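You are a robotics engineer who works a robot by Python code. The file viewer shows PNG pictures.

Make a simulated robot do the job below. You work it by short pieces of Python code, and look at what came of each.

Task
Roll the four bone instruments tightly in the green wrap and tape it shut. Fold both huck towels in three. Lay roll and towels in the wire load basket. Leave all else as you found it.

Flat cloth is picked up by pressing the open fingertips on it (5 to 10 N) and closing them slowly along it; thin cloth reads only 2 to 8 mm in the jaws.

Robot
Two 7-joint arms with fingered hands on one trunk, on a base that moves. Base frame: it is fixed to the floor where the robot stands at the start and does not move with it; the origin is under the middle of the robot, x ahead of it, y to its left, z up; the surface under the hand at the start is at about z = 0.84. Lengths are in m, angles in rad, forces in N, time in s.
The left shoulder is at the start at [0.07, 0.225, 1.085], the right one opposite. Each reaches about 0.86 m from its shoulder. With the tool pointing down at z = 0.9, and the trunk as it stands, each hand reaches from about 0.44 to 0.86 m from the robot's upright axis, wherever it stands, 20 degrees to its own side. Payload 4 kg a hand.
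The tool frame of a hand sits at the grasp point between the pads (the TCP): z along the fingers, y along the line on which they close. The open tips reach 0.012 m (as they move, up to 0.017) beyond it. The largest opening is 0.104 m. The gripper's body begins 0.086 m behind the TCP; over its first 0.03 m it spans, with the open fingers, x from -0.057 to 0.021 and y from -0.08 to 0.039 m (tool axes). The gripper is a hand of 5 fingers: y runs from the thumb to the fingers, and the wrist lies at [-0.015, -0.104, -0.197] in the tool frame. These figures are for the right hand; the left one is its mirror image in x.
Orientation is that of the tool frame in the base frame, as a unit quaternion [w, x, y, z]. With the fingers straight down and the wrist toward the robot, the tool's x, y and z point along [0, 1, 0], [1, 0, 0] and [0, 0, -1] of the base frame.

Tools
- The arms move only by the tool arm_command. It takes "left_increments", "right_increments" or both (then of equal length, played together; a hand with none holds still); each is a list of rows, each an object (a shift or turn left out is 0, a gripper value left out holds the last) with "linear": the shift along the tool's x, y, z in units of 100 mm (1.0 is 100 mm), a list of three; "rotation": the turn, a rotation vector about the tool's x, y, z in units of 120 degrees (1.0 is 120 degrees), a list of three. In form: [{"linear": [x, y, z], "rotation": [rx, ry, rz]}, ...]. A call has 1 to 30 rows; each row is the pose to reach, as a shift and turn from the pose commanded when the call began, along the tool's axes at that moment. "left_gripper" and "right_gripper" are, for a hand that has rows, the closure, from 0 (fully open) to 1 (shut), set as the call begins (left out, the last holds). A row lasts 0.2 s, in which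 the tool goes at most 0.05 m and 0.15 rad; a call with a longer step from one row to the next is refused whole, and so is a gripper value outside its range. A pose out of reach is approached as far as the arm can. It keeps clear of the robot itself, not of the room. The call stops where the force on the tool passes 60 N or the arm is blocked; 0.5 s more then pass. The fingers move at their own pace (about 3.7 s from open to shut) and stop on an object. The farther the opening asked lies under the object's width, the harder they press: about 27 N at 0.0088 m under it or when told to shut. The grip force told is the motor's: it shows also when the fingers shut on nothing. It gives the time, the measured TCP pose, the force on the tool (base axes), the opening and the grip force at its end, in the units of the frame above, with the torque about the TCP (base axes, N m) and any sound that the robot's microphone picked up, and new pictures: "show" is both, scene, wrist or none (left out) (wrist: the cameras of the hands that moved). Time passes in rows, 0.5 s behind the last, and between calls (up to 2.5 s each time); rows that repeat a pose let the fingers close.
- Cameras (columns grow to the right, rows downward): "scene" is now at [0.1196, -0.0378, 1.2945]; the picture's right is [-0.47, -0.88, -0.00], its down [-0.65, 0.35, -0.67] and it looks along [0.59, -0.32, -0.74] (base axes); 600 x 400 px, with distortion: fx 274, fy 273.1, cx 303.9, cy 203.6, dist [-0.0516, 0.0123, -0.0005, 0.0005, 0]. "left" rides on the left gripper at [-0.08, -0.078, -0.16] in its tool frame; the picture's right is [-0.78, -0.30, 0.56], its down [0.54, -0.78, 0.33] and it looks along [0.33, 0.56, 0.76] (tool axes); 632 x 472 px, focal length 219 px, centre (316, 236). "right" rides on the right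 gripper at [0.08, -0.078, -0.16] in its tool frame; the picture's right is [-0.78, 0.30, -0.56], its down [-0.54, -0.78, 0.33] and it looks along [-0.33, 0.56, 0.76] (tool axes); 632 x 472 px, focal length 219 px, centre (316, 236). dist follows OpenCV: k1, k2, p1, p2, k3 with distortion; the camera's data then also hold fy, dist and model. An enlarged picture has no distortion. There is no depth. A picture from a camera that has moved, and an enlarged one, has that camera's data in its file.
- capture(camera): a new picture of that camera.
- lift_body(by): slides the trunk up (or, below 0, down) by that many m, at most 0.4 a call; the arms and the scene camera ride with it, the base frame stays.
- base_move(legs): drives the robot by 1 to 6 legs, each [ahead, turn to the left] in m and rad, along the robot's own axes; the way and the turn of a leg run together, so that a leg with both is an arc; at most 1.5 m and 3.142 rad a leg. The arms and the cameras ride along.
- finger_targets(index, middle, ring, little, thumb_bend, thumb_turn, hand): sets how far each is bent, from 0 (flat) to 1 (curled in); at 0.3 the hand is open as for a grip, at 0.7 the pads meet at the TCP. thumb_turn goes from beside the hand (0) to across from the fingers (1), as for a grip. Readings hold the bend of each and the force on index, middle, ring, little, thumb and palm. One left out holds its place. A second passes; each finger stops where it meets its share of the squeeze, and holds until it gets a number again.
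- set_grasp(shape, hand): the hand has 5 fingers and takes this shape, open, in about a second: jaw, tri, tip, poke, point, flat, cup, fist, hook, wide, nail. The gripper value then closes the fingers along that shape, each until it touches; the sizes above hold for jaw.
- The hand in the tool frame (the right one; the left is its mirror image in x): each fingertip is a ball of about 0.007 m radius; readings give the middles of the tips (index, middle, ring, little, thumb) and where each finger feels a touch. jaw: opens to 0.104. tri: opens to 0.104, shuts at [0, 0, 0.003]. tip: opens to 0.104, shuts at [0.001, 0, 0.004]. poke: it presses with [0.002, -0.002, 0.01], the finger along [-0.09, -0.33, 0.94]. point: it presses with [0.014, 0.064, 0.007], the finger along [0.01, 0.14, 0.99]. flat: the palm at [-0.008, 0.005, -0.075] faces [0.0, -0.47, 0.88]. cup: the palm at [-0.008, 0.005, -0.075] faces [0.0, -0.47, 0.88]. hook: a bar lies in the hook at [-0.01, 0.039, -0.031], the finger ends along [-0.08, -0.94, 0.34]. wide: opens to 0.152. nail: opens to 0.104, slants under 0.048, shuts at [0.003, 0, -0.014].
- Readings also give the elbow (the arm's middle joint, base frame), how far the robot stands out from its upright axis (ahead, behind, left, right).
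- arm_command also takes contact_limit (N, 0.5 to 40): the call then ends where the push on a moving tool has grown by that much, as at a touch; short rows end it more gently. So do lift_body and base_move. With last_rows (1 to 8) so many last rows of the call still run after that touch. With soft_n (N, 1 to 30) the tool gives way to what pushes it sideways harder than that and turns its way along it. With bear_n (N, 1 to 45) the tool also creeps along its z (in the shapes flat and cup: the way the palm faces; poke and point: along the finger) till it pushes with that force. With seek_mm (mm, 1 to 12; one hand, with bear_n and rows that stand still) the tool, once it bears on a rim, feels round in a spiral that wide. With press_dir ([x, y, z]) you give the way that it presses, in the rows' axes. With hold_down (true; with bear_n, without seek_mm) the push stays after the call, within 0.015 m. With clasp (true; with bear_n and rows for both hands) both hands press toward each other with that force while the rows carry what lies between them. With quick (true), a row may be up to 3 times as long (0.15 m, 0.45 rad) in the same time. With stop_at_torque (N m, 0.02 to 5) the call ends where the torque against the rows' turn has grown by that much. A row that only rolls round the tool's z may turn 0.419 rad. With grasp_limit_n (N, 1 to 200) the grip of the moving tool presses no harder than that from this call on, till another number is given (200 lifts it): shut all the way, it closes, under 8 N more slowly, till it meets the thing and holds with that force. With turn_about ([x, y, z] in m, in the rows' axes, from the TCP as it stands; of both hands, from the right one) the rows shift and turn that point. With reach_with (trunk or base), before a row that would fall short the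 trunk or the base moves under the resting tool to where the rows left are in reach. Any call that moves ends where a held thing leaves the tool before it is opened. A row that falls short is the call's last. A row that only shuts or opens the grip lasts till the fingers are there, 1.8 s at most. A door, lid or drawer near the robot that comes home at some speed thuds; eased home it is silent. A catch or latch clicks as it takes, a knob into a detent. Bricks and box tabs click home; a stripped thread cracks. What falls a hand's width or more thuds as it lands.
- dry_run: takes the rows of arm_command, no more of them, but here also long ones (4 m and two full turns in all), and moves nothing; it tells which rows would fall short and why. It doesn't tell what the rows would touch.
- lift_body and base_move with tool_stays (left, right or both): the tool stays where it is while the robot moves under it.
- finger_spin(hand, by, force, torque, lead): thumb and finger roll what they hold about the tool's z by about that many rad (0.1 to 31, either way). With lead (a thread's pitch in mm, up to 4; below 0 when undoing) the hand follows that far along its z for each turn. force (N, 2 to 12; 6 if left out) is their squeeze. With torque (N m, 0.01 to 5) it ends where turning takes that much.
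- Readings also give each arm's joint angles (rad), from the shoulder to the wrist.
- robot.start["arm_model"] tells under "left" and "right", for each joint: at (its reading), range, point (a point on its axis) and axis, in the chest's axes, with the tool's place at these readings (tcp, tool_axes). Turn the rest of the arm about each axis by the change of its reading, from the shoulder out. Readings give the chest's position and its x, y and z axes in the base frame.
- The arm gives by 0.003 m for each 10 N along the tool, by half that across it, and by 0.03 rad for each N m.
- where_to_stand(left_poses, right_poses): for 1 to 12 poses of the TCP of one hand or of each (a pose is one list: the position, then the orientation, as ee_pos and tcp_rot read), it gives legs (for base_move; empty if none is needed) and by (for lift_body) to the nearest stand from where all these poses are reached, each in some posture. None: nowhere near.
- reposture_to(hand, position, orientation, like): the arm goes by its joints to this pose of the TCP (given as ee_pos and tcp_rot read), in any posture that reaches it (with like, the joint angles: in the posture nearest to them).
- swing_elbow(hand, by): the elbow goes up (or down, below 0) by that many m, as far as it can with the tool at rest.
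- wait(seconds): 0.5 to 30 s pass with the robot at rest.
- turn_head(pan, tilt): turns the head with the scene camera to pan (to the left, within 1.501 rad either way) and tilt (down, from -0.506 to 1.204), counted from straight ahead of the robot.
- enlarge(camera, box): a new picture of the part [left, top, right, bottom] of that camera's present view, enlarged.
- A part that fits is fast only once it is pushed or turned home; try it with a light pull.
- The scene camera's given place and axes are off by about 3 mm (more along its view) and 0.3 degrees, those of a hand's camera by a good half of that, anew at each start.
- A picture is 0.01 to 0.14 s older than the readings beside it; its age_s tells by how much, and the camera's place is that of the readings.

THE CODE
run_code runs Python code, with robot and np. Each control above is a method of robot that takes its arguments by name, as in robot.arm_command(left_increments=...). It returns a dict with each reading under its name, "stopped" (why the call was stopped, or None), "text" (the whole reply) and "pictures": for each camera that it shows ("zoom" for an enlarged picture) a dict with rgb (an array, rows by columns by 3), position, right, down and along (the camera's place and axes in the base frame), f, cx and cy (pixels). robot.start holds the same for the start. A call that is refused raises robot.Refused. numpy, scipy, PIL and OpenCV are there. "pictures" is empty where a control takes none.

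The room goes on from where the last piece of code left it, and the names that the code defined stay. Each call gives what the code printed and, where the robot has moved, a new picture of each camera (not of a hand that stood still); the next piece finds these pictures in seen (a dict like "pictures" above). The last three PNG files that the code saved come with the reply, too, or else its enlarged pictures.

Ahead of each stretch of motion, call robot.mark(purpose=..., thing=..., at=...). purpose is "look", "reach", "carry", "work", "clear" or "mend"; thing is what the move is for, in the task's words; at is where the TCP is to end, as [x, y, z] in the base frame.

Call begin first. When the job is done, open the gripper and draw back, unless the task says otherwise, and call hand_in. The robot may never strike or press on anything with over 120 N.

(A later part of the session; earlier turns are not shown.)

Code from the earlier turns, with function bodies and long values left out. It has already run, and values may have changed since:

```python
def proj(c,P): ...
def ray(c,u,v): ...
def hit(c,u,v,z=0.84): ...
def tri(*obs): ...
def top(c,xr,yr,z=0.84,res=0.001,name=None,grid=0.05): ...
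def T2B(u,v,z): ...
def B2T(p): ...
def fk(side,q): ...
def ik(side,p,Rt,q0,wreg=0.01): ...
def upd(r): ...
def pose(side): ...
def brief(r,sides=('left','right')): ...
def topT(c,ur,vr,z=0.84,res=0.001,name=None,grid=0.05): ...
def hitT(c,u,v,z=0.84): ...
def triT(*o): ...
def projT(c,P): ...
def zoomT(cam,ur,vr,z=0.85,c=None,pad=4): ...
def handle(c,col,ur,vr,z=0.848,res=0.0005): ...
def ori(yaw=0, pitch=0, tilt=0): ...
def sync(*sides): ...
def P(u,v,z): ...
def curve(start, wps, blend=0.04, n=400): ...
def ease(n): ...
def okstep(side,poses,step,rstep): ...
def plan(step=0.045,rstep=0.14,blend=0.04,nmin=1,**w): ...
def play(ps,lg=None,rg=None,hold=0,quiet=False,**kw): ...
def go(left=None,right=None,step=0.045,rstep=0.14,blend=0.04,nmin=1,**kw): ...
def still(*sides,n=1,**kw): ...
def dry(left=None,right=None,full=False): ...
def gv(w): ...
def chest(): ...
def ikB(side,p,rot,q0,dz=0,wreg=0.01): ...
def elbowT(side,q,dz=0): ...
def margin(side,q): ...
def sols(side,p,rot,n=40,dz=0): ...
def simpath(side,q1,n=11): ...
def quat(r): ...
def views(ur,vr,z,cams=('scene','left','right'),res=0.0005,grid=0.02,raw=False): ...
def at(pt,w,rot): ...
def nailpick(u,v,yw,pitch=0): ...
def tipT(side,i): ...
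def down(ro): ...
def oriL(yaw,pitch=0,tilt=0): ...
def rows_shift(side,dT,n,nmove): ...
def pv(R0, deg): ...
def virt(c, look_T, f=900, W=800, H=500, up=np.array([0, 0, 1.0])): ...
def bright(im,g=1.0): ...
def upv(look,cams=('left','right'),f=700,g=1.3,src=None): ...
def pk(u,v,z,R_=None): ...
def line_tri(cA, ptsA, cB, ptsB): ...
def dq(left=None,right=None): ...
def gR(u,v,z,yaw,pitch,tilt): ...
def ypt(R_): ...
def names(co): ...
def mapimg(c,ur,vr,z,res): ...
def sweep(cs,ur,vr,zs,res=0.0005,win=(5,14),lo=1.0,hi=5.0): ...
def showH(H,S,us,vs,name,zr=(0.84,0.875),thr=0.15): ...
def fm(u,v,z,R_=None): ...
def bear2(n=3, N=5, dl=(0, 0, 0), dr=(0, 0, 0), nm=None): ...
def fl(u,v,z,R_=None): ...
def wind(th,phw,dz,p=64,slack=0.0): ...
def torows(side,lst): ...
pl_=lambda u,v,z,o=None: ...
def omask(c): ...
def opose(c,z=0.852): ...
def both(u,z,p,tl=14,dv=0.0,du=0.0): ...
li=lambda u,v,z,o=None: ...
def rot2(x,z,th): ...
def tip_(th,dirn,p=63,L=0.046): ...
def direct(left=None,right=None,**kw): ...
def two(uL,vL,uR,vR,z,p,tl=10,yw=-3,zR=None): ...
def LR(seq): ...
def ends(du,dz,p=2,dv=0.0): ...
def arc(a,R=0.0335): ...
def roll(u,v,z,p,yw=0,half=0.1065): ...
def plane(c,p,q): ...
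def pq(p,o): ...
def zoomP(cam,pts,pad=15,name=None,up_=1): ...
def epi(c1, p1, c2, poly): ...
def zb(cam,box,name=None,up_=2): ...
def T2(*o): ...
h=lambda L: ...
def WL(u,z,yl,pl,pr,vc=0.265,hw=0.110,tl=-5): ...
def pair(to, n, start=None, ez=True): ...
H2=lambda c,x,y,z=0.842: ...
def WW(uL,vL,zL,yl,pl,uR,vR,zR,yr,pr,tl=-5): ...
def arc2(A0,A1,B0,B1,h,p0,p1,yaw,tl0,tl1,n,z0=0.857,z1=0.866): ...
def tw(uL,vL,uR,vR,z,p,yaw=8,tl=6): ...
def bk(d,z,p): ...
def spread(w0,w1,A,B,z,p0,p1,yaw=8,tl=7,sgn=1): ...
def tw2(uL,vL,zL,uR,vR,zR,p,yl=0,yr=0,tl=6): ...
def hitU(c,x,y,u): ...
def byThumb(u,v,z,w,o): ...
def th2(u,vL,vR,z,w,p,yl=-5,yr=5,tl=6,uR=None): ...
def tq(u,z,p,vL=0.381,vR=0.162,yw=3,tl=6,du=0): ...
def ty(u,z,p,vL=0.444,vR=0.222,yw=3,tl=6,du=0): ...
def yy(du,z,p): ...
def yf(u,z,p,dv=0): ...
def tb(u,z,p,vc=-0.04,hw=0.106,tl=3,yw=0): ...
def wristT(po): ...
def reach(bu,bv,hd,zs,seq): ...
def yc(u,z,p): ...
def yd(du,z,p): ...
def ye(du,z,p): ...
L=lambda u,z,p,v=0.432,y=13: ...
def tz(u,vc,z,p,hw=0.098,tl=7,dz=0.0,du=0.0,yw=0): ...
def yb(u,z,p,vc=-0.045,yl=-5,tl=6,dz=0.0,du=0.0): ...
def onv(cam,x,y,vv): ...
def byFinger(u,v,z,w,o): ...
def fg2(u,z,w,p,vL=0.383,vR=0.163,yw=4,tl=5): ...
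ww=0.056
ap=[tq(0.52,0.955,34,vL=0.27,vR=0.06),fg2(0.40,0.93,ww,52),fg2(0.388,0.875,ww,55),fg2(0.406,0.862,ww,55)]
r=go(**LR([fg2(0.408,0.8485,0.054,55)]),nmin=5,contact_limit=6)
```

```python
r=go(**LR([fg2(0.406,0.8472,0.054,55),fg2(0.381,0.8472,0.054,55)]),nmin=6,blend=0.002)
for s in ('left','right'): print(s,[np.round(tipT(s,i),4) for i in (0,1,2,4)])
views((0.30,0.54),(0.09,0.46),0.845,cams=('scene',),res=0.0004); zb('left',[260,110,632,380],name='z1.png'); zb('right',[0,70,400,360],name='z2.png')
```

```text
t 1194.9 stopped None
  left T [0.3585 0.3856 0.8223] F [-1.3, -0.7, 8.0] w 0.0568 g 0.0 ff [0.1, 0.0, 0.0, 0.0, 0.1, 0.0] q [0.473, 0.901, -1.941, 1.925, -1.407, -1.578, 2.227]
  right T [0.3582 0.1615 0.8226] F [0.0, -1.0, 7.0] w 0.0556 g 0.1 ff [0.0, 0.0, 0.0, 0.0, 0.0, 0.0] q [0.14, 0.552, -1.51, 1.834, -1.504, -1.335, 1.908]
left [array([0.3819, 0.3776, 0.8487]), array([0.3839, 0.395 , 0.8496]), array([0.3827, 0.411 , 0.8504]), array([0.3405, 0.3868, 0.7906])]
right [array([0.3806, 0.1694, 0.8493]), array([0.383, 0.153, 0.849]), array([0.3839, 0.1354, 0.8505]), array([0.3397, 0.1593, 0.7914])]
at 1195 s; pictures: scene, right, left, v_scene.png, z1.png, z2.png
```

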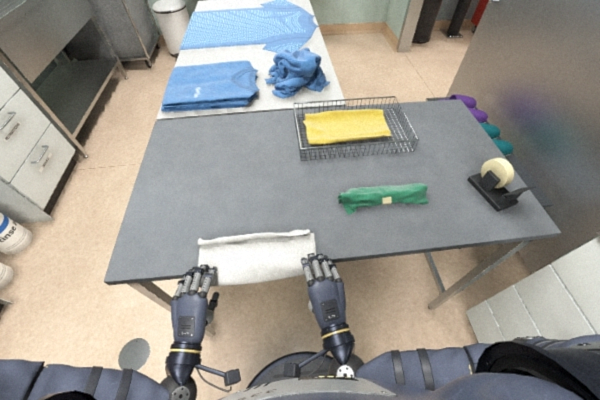

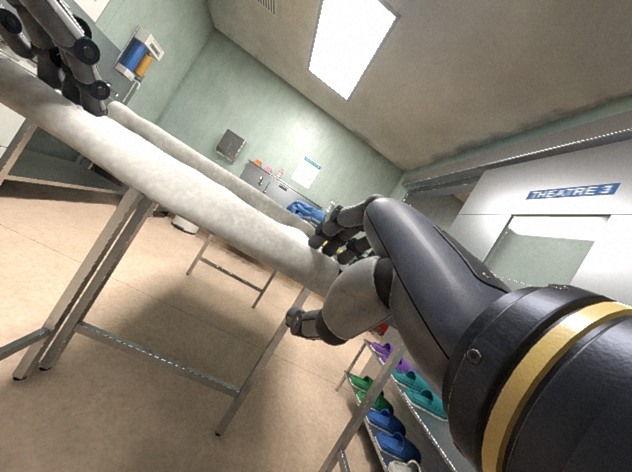

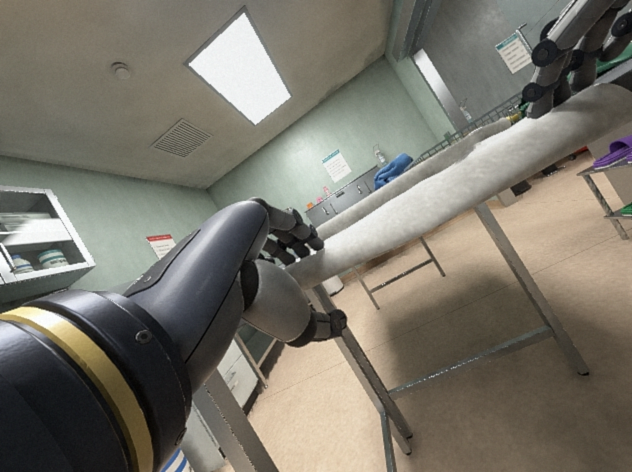

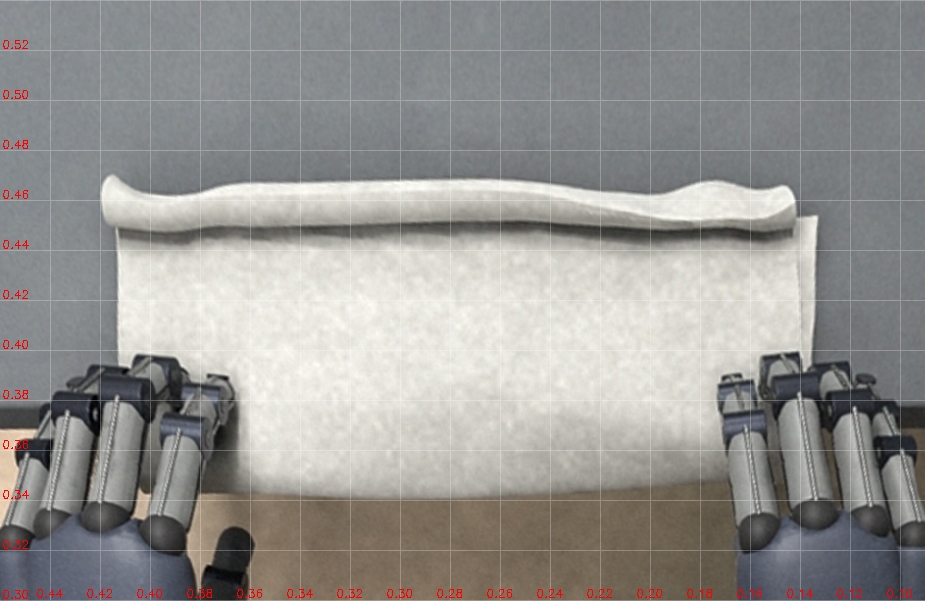

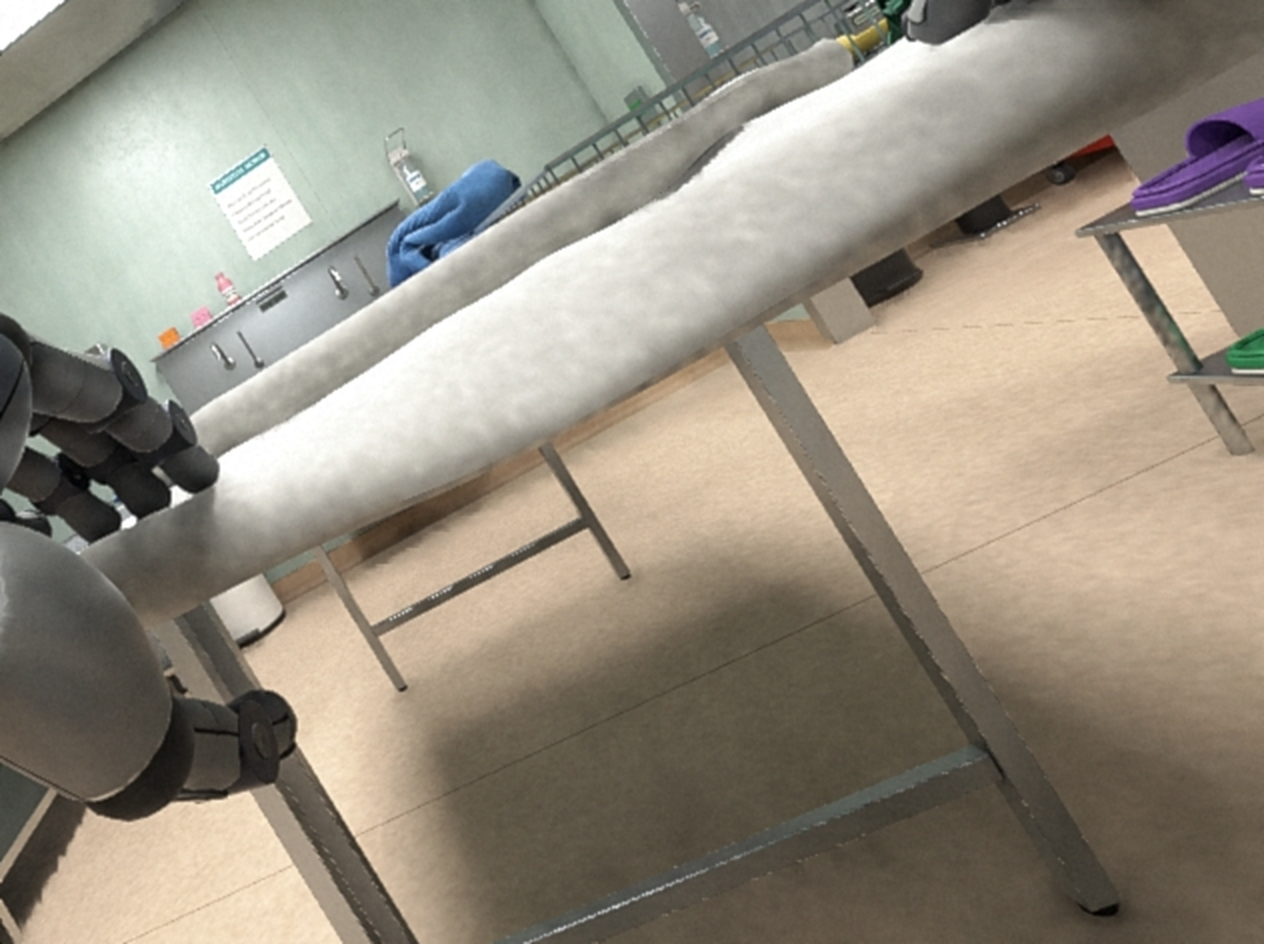

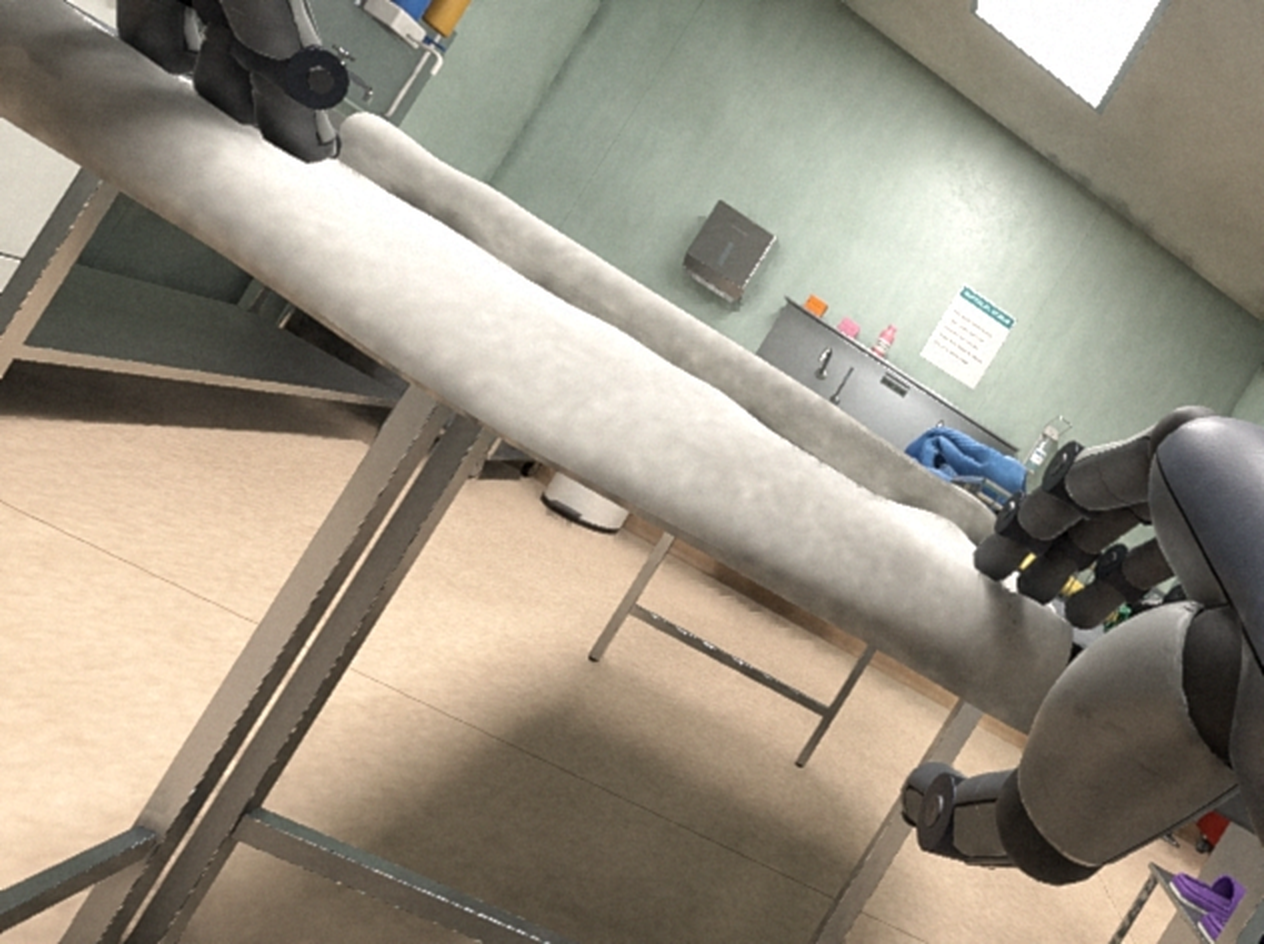

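```python
rows=[]
for k in range(1,13):
    w_=max(0,0.055-0.0056*(k+0.8)); p_=55+10*min(1,k/4); uu=0.381-0.005*min(1,k/9); zz=0.8485+0.003*max(0,min(1,(k-6)/4))
    rows.append(fg2(uu,zz,w_,p_))
print(dq(**LR(rows)))
for (a,b),k in zip(rows,range(1,13)):
    w_=max(0,0.055-0.0056*(k+0.8)); print(np.round(B2T(a[0]+a[1].apply([0,-w_/2-0.008,0.003])),3),end=' ')
```

```text
every row is in reach
[0.347 0.385 0.798] [0.351 0.385 0.801] [0.356 0.385 0.805] [0.359 0.384 0.809] [0.361 0.384 0.814] [0.363 0.384 0.819] [0.365 0.384 0.825] [0.367 0.384 0.831] [0.368 0.384 0.837] [0.368 0.384 0.837] [0.368 0.384 0.837] [0.368 0.384 0.837]
at 1195 s; pictures: scene
```

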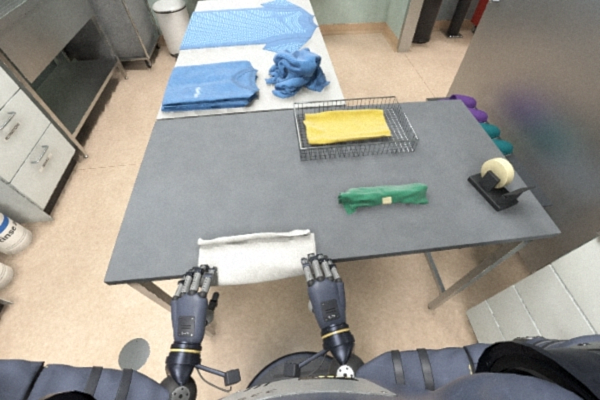

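```python
r=play(LR(rows),lg=1,rg=1,grasp_limit_n=9)
r=still('left','right',n=2,lg=1,rg=1,grasp_limit_n=22)
for s in ('left','right'): print(s,[np.round(tipT(s,i),4) for i in (0,1,2,4)])
views((0.30,0.54),(0.09,0.46),0.845,cams=('scene',),res=0.0004); zb('left',[260,110,632,380],name='z1.png'); zb('right',[0,70,400,360],name='z2.png')
```

```text
t 1197.9 stopped None
  left T [0.3681 0.384  0.8448] F [-2.6, 0.1, 3.5] w 0.0116 g 8.9 ff [0.0, 0.0, 0.0, 0.0, 0.0, 0.1] q [0.48, 0.867, -1.939, 1.868, -1.518, -1.672, 2.246]
  right T [0.3677 0.1617 0.8442] F [-4.7, 0.8, 0.9] w 0.0124 g 5.5 ff [0.1, 0.1, 0.1, 0.0, 0.0, 0.0] q [0.157, 0.531, -1.515, 1.777, -1.649, -1.393, 1.972]
t 1198.9 stopped None
  left T [0.3689 0.3833 0.845 ] F [-3.7, -1.7, 2.5] w 0.0056 g 21.9 ff [0.0, 0.0, 0.0, 0.0, 0.0, 0.0] q [0.48, 0.867, -1.939, 1.869, -1.517, -1.669, 2.238]
  right T [0.3704 0.1629 0.8457] F [-4.1, 3.0, 1.6] w 0.0112 g 13.8 ff [0.1, 0.0, 0.0, 0.1, 0.0, 0.0] q [0.162, 0.527, -1.513, 1.77, -1.655, -1.391, 1.976]
left [array([0.3766, 0.3745, 0.8496]), array([0.3817, 0.3933, 0.8653]), array([0.3762, 0.4098, 0.8532]), array([0.3707, 0.3848, 0.842 ])]
right [array([0.3762, 0.1689, 0.8479]), array([0.3876, 0.1538, 0.8713]), array([0.3789, 0.1362, 0.8534]), array([0.3699, 0.1619, 0.8374])]
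at 1200 s; pictures: scene, right, left, v_scene.png, z1.png, z2.png
```

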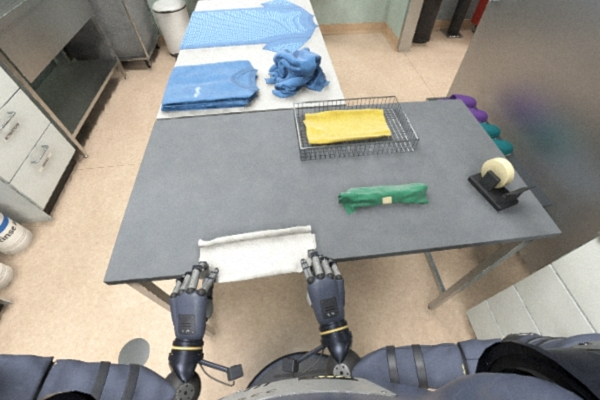

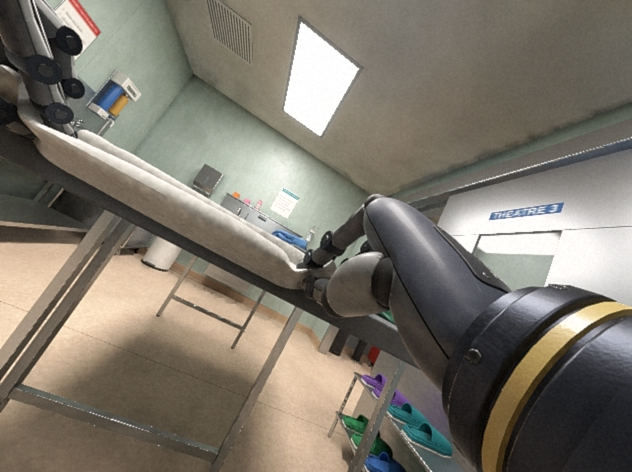

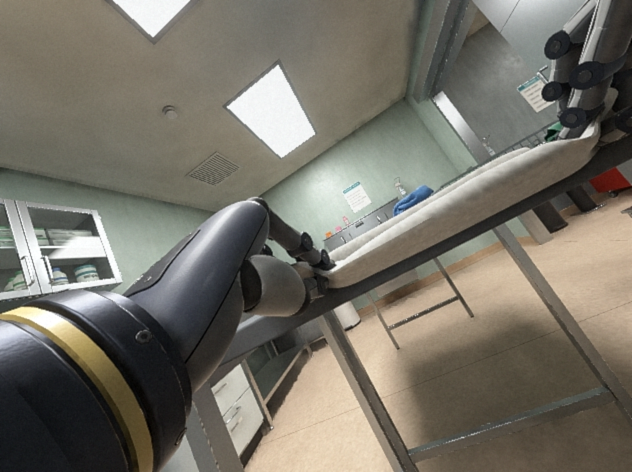

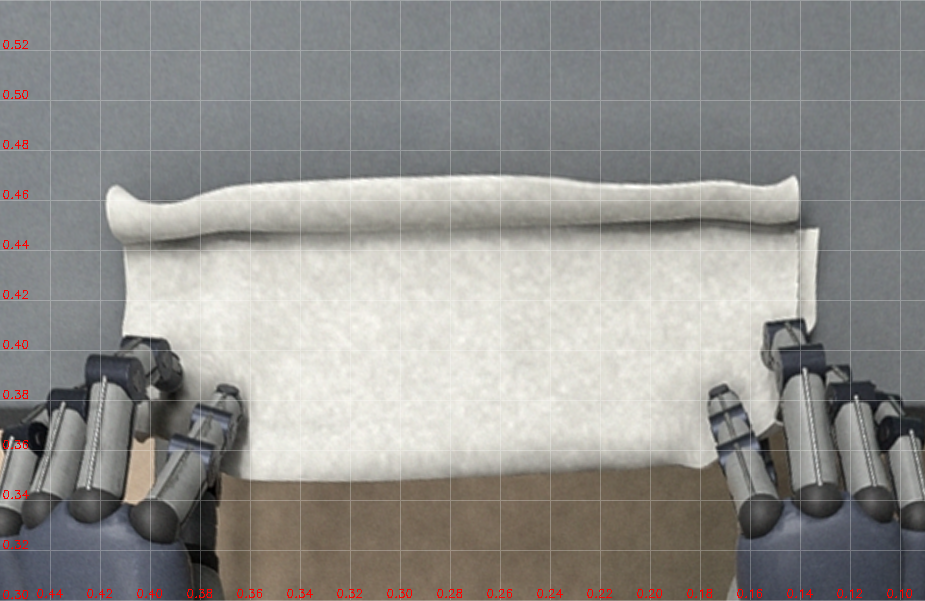

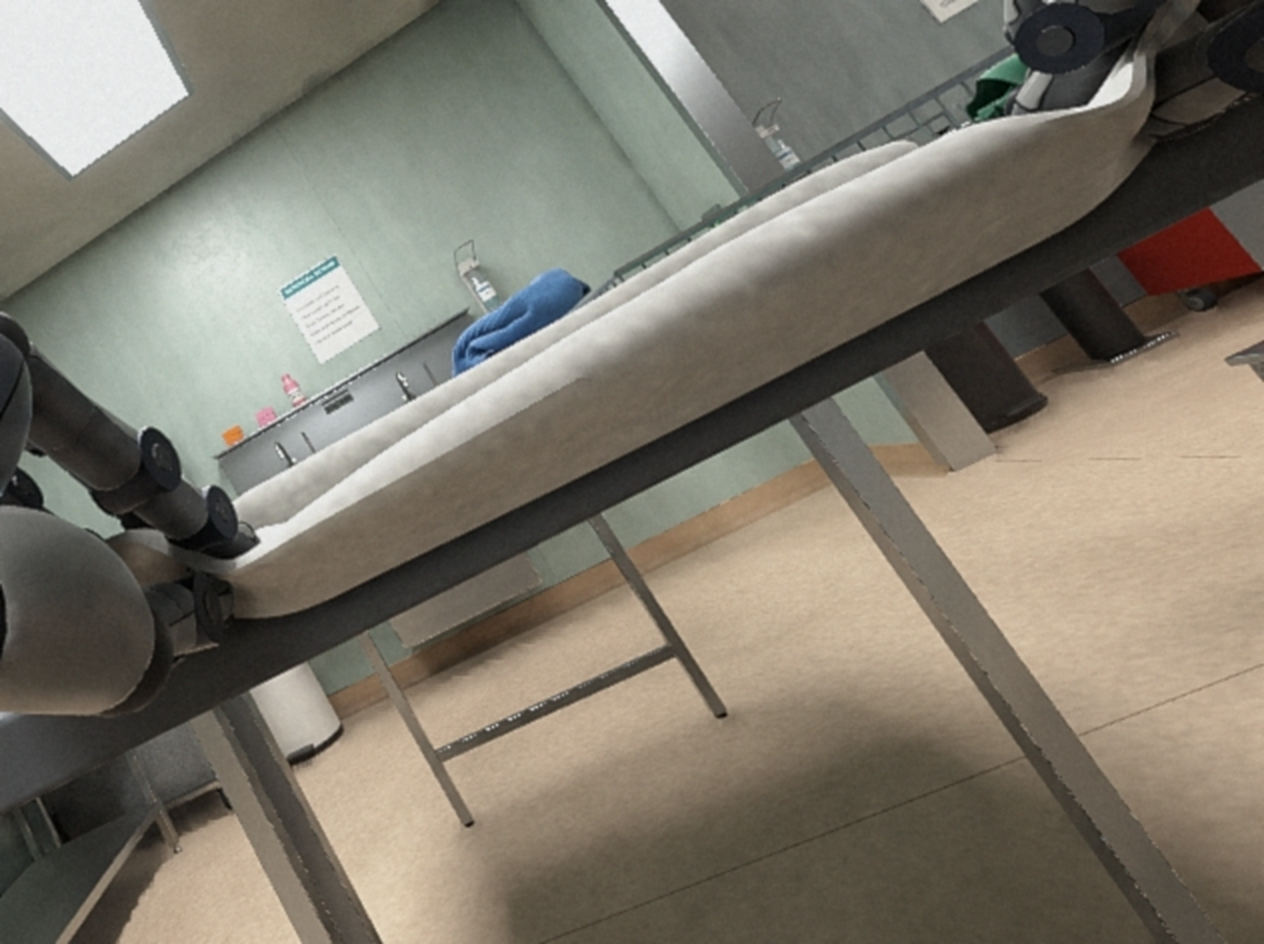

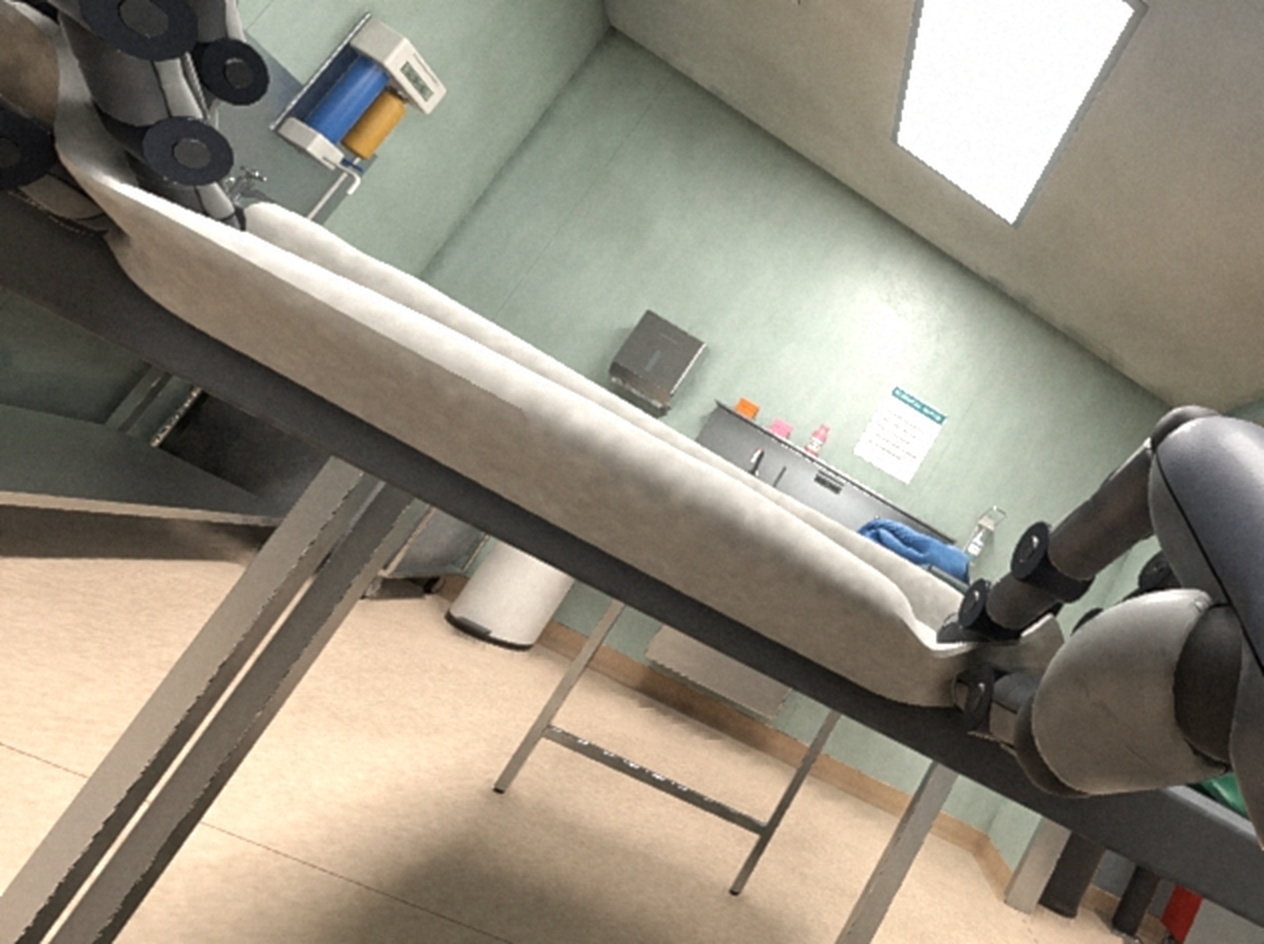

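```python
r=robot.wait(seconds=0.6); upd(r); brief(r)
for s in ('left','right'): print(s,[np.round(tipT(s,i),4) for i in (0,1,2,4)], r[s+'_bend'])
```

```text
t 1200.5 stopped None
  left T [0.3691 0.3828 0.845 ] F [-3.7, -2.8, 2.7] w 0.0048 g 22.1 ff [0.0, 0.0, 0.1, 0.1, 0.0, 0.1] q [0.482, 0.866, -1.939, 1.869, -1.517, -1.669, 2.238]
  right T [0.37   0.1631 0.8453] F [-4.8, 4.3, 1.7] w 0.0068 g 21.6 ff [0.0, 0.0, 0.0, 0.1, 0.0, 0.0] q [0.161, 0.525, -1.513, 1.77, -1.655, -1.391, 1.976]
left [array([0.3767, 0.3739, 0.8496]), array([0.3823, 0.392 , 0.8648]), array([0.3747, 0.4091, 0.8499]), array([0.3698, 0.3861, 0.8424])] [0.65, 0.59, 0.71, 0.69, 0.7, 1.0]
right [array([0.376 , 0.1709, 0.8497]), array([0.383 , 0.1539, 0.8658]), array([0.3763, 0.1364, 0.8507]), array([0.3702, 0.1602, 0.8393])] [0.66, 0.58, 0.71, 0.68, 0.71, 1.0]
at 1200 s; pictures: scene
```

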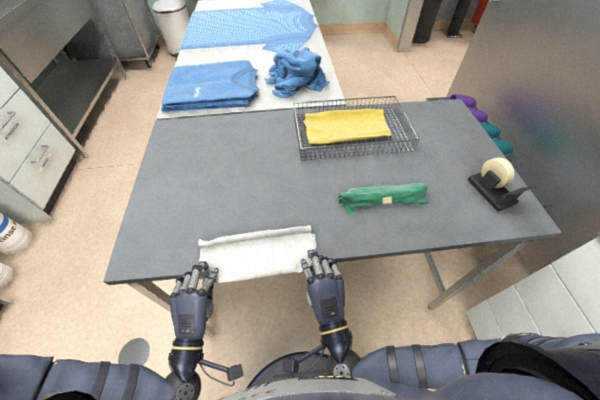

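```python
def wq(u,z,p,vc=0.273,hw=0.11,yw=4,tl=5): return (P(u,vc+hw,z),ori(-yw,p,tl)),(P(u,vc-hw,z),ori(yw,p,-tl))
robot.mark(purpose='carry',thing='white huck towel',at=list(wq(0.378,0.87,62)[0][0]))
r=go(**LR([wq(0.368,0.857,64),wq(0.376,0.87,62)]),nmin=5,blend=0.004,lg=1,rg=1)
for s in ('left','right'): print(s,[np.round(tipT(s,i),4) for i in (0,1,2,4)], r[s+'_bend'])
zb('left',[260,110,632,380],name='z1.png'); zb('right',[0,50,400,360],name='z2.png')
```

```text
t 1201.9 stopped None
  left T [0.3765 0.383  0.87  ] F [-1.0, -3.1, 2.9] w 0.0048 g 22.4 ff [0.1, 0.0, 0.0, 0.0, 0.0, 0.1] q [0.52, 0.932, -1.925, 1.997, -1.473, -1.602, 2.185]
  right T [0.3761 0.1631 0.8693] F [-0.7, 2.7, -2.8] w 0.0056 g 21.8 ff [0.1, 0.0, 0.1, 0.0, 0.0, 0.1] q [0.187, 0.564, -1.506, 1.895, -1.567, -1.354, 1.887]
left [array([0.3844, 0.3741, 0.8743]), array([0.3907, 0.3921, 0.8893]), array([0.3836, 0.4097, 0.8751]), array([0.3772, 0.3864, 0.8674])] [0.65, 0.59, 0.7, 0.69, 0.7, 1.0]
right [array([0.3823, 0.171 , 0.8735]), array([0.3903, 0.1532, 0.8883]), array([0.3822, 0.1361, 0.8739]), array([0.3767, 0.16  , 0.8655])] [0.66, 0.59, 0.71, 0.68, 0.7, 1.0]
at 1202 s; pictures: scene, right, left, z1.png, z2.png
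```

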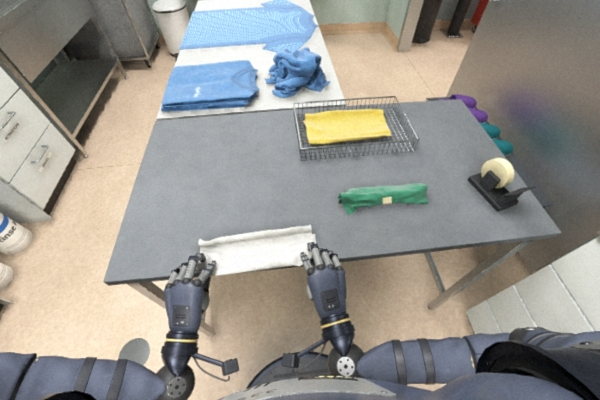

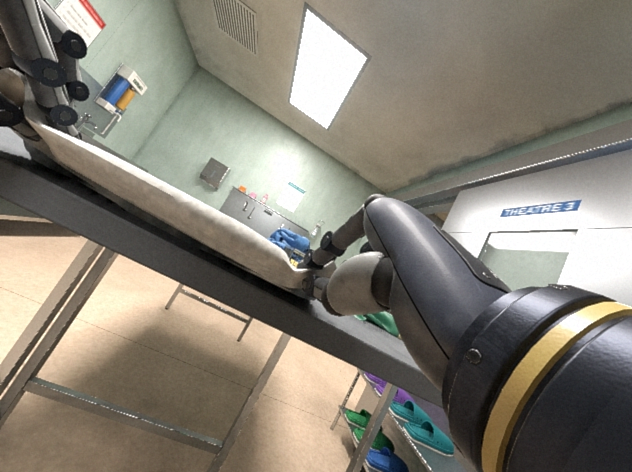

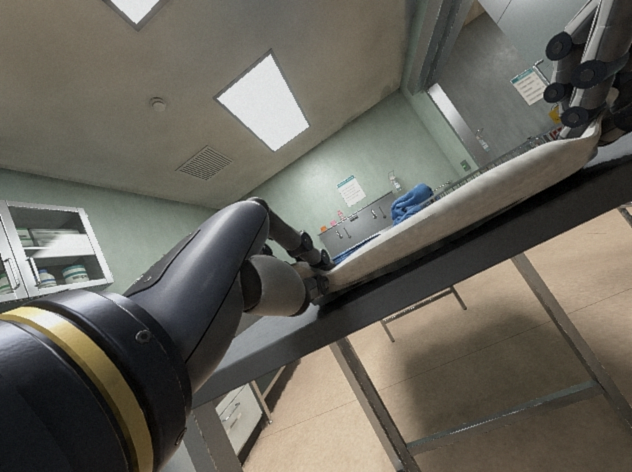

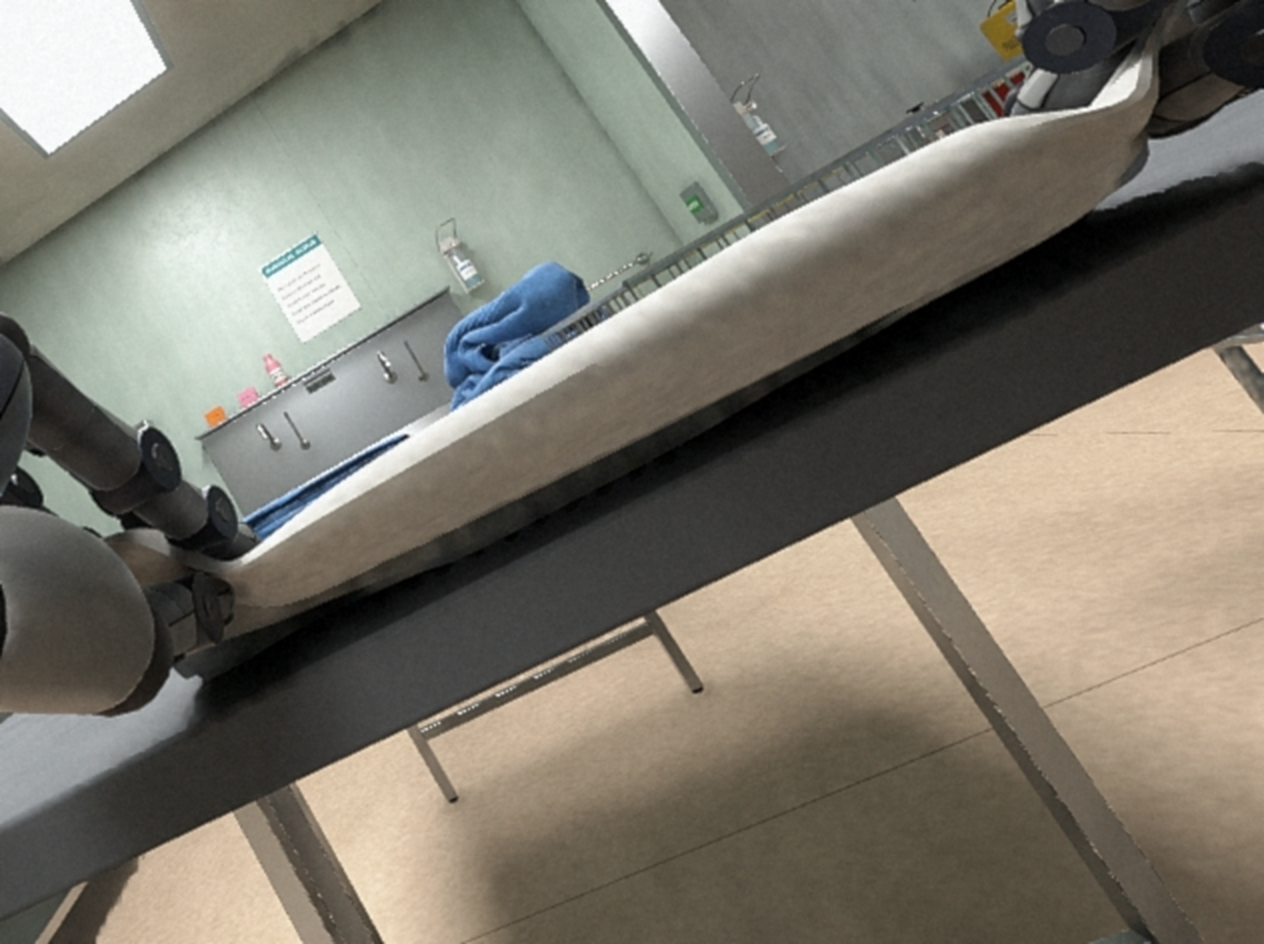

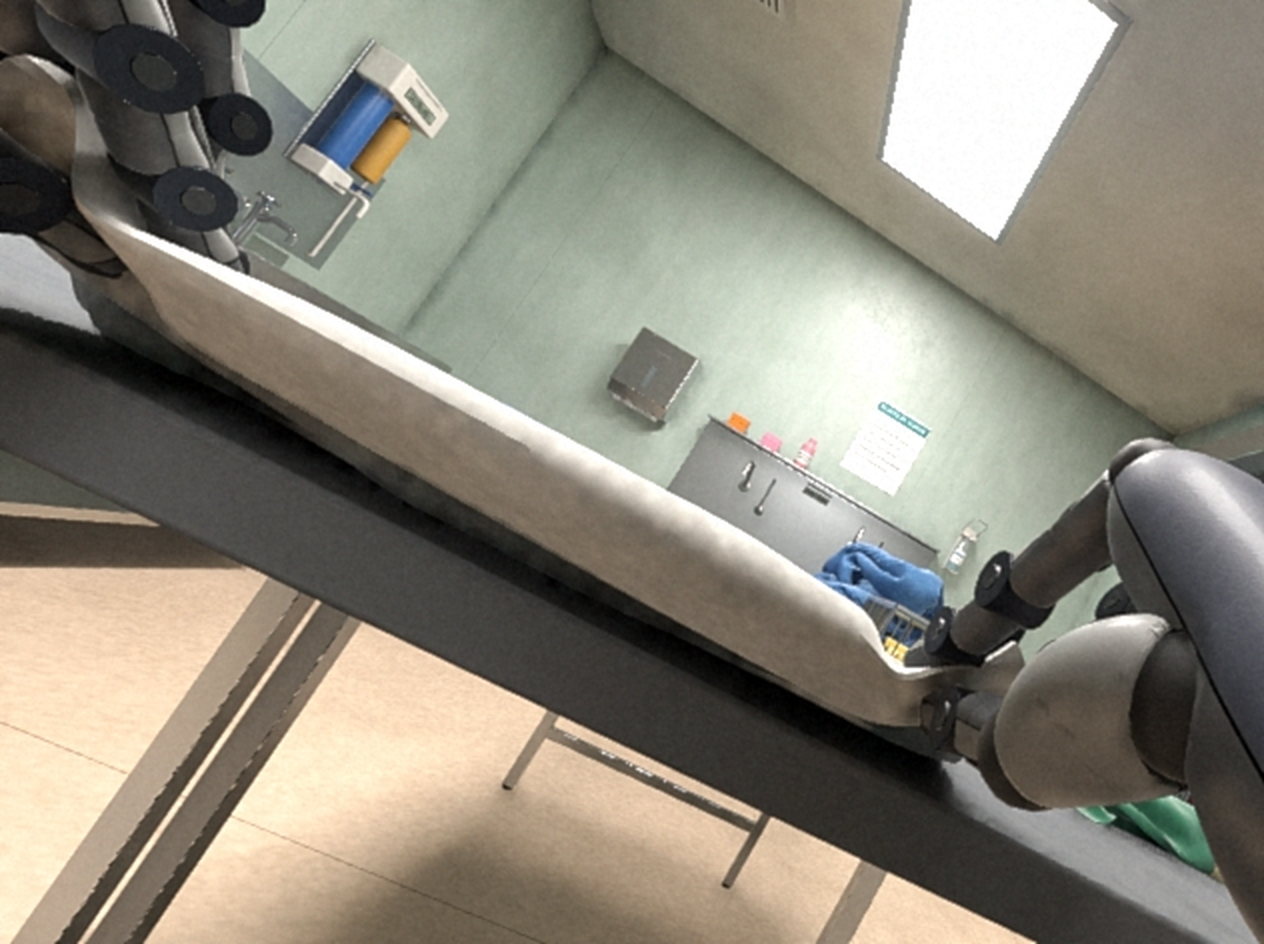

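```python
seq=[wq(0.40,0.92,56),wq(0.44,0.975,48),wq(0.49,1.02,42,vc=0.255)]
print(dq(**LR(seq)))
robot.mark(purpose='carry',thing='white huck towel',at=list(seq[-1][0][0]))
r=go(**LR(seq),nmin=11,blend=0.03)
zb('scene',[150,130,370,280],name='z0.png'); zb('left',[260,110,632,400],name='z1.png'); zb('right',[0,70,400,400],name='z2.png')
```

```text
every row is in reach
t 1204.6 stopped None
  left T [0.4896 0.3652 1.0196] F [-2.1, -2.9, 1.6] w 0.0048 g 22.0 ff [0.1, 0.0, 0.0, 0.1, 0.0, 0.0] q [1.044, 1.089, -1.651, 2.436, -0.431, -1.253, 1.742]
  right T [0.4911 0.1458 1.0198] F [-1.8, 4.0, -2.8] w 0.0056 g 22.3 ff [0.0, 0.0, 0.0, 0.1, 0.1, 0.0] q [0.531, 0.572, -1.103, 2.332, -0.469, -1.344, 1.197]
at 1205 s; pictures: scene, right, left, z0.png, z1.png, z2.png
```

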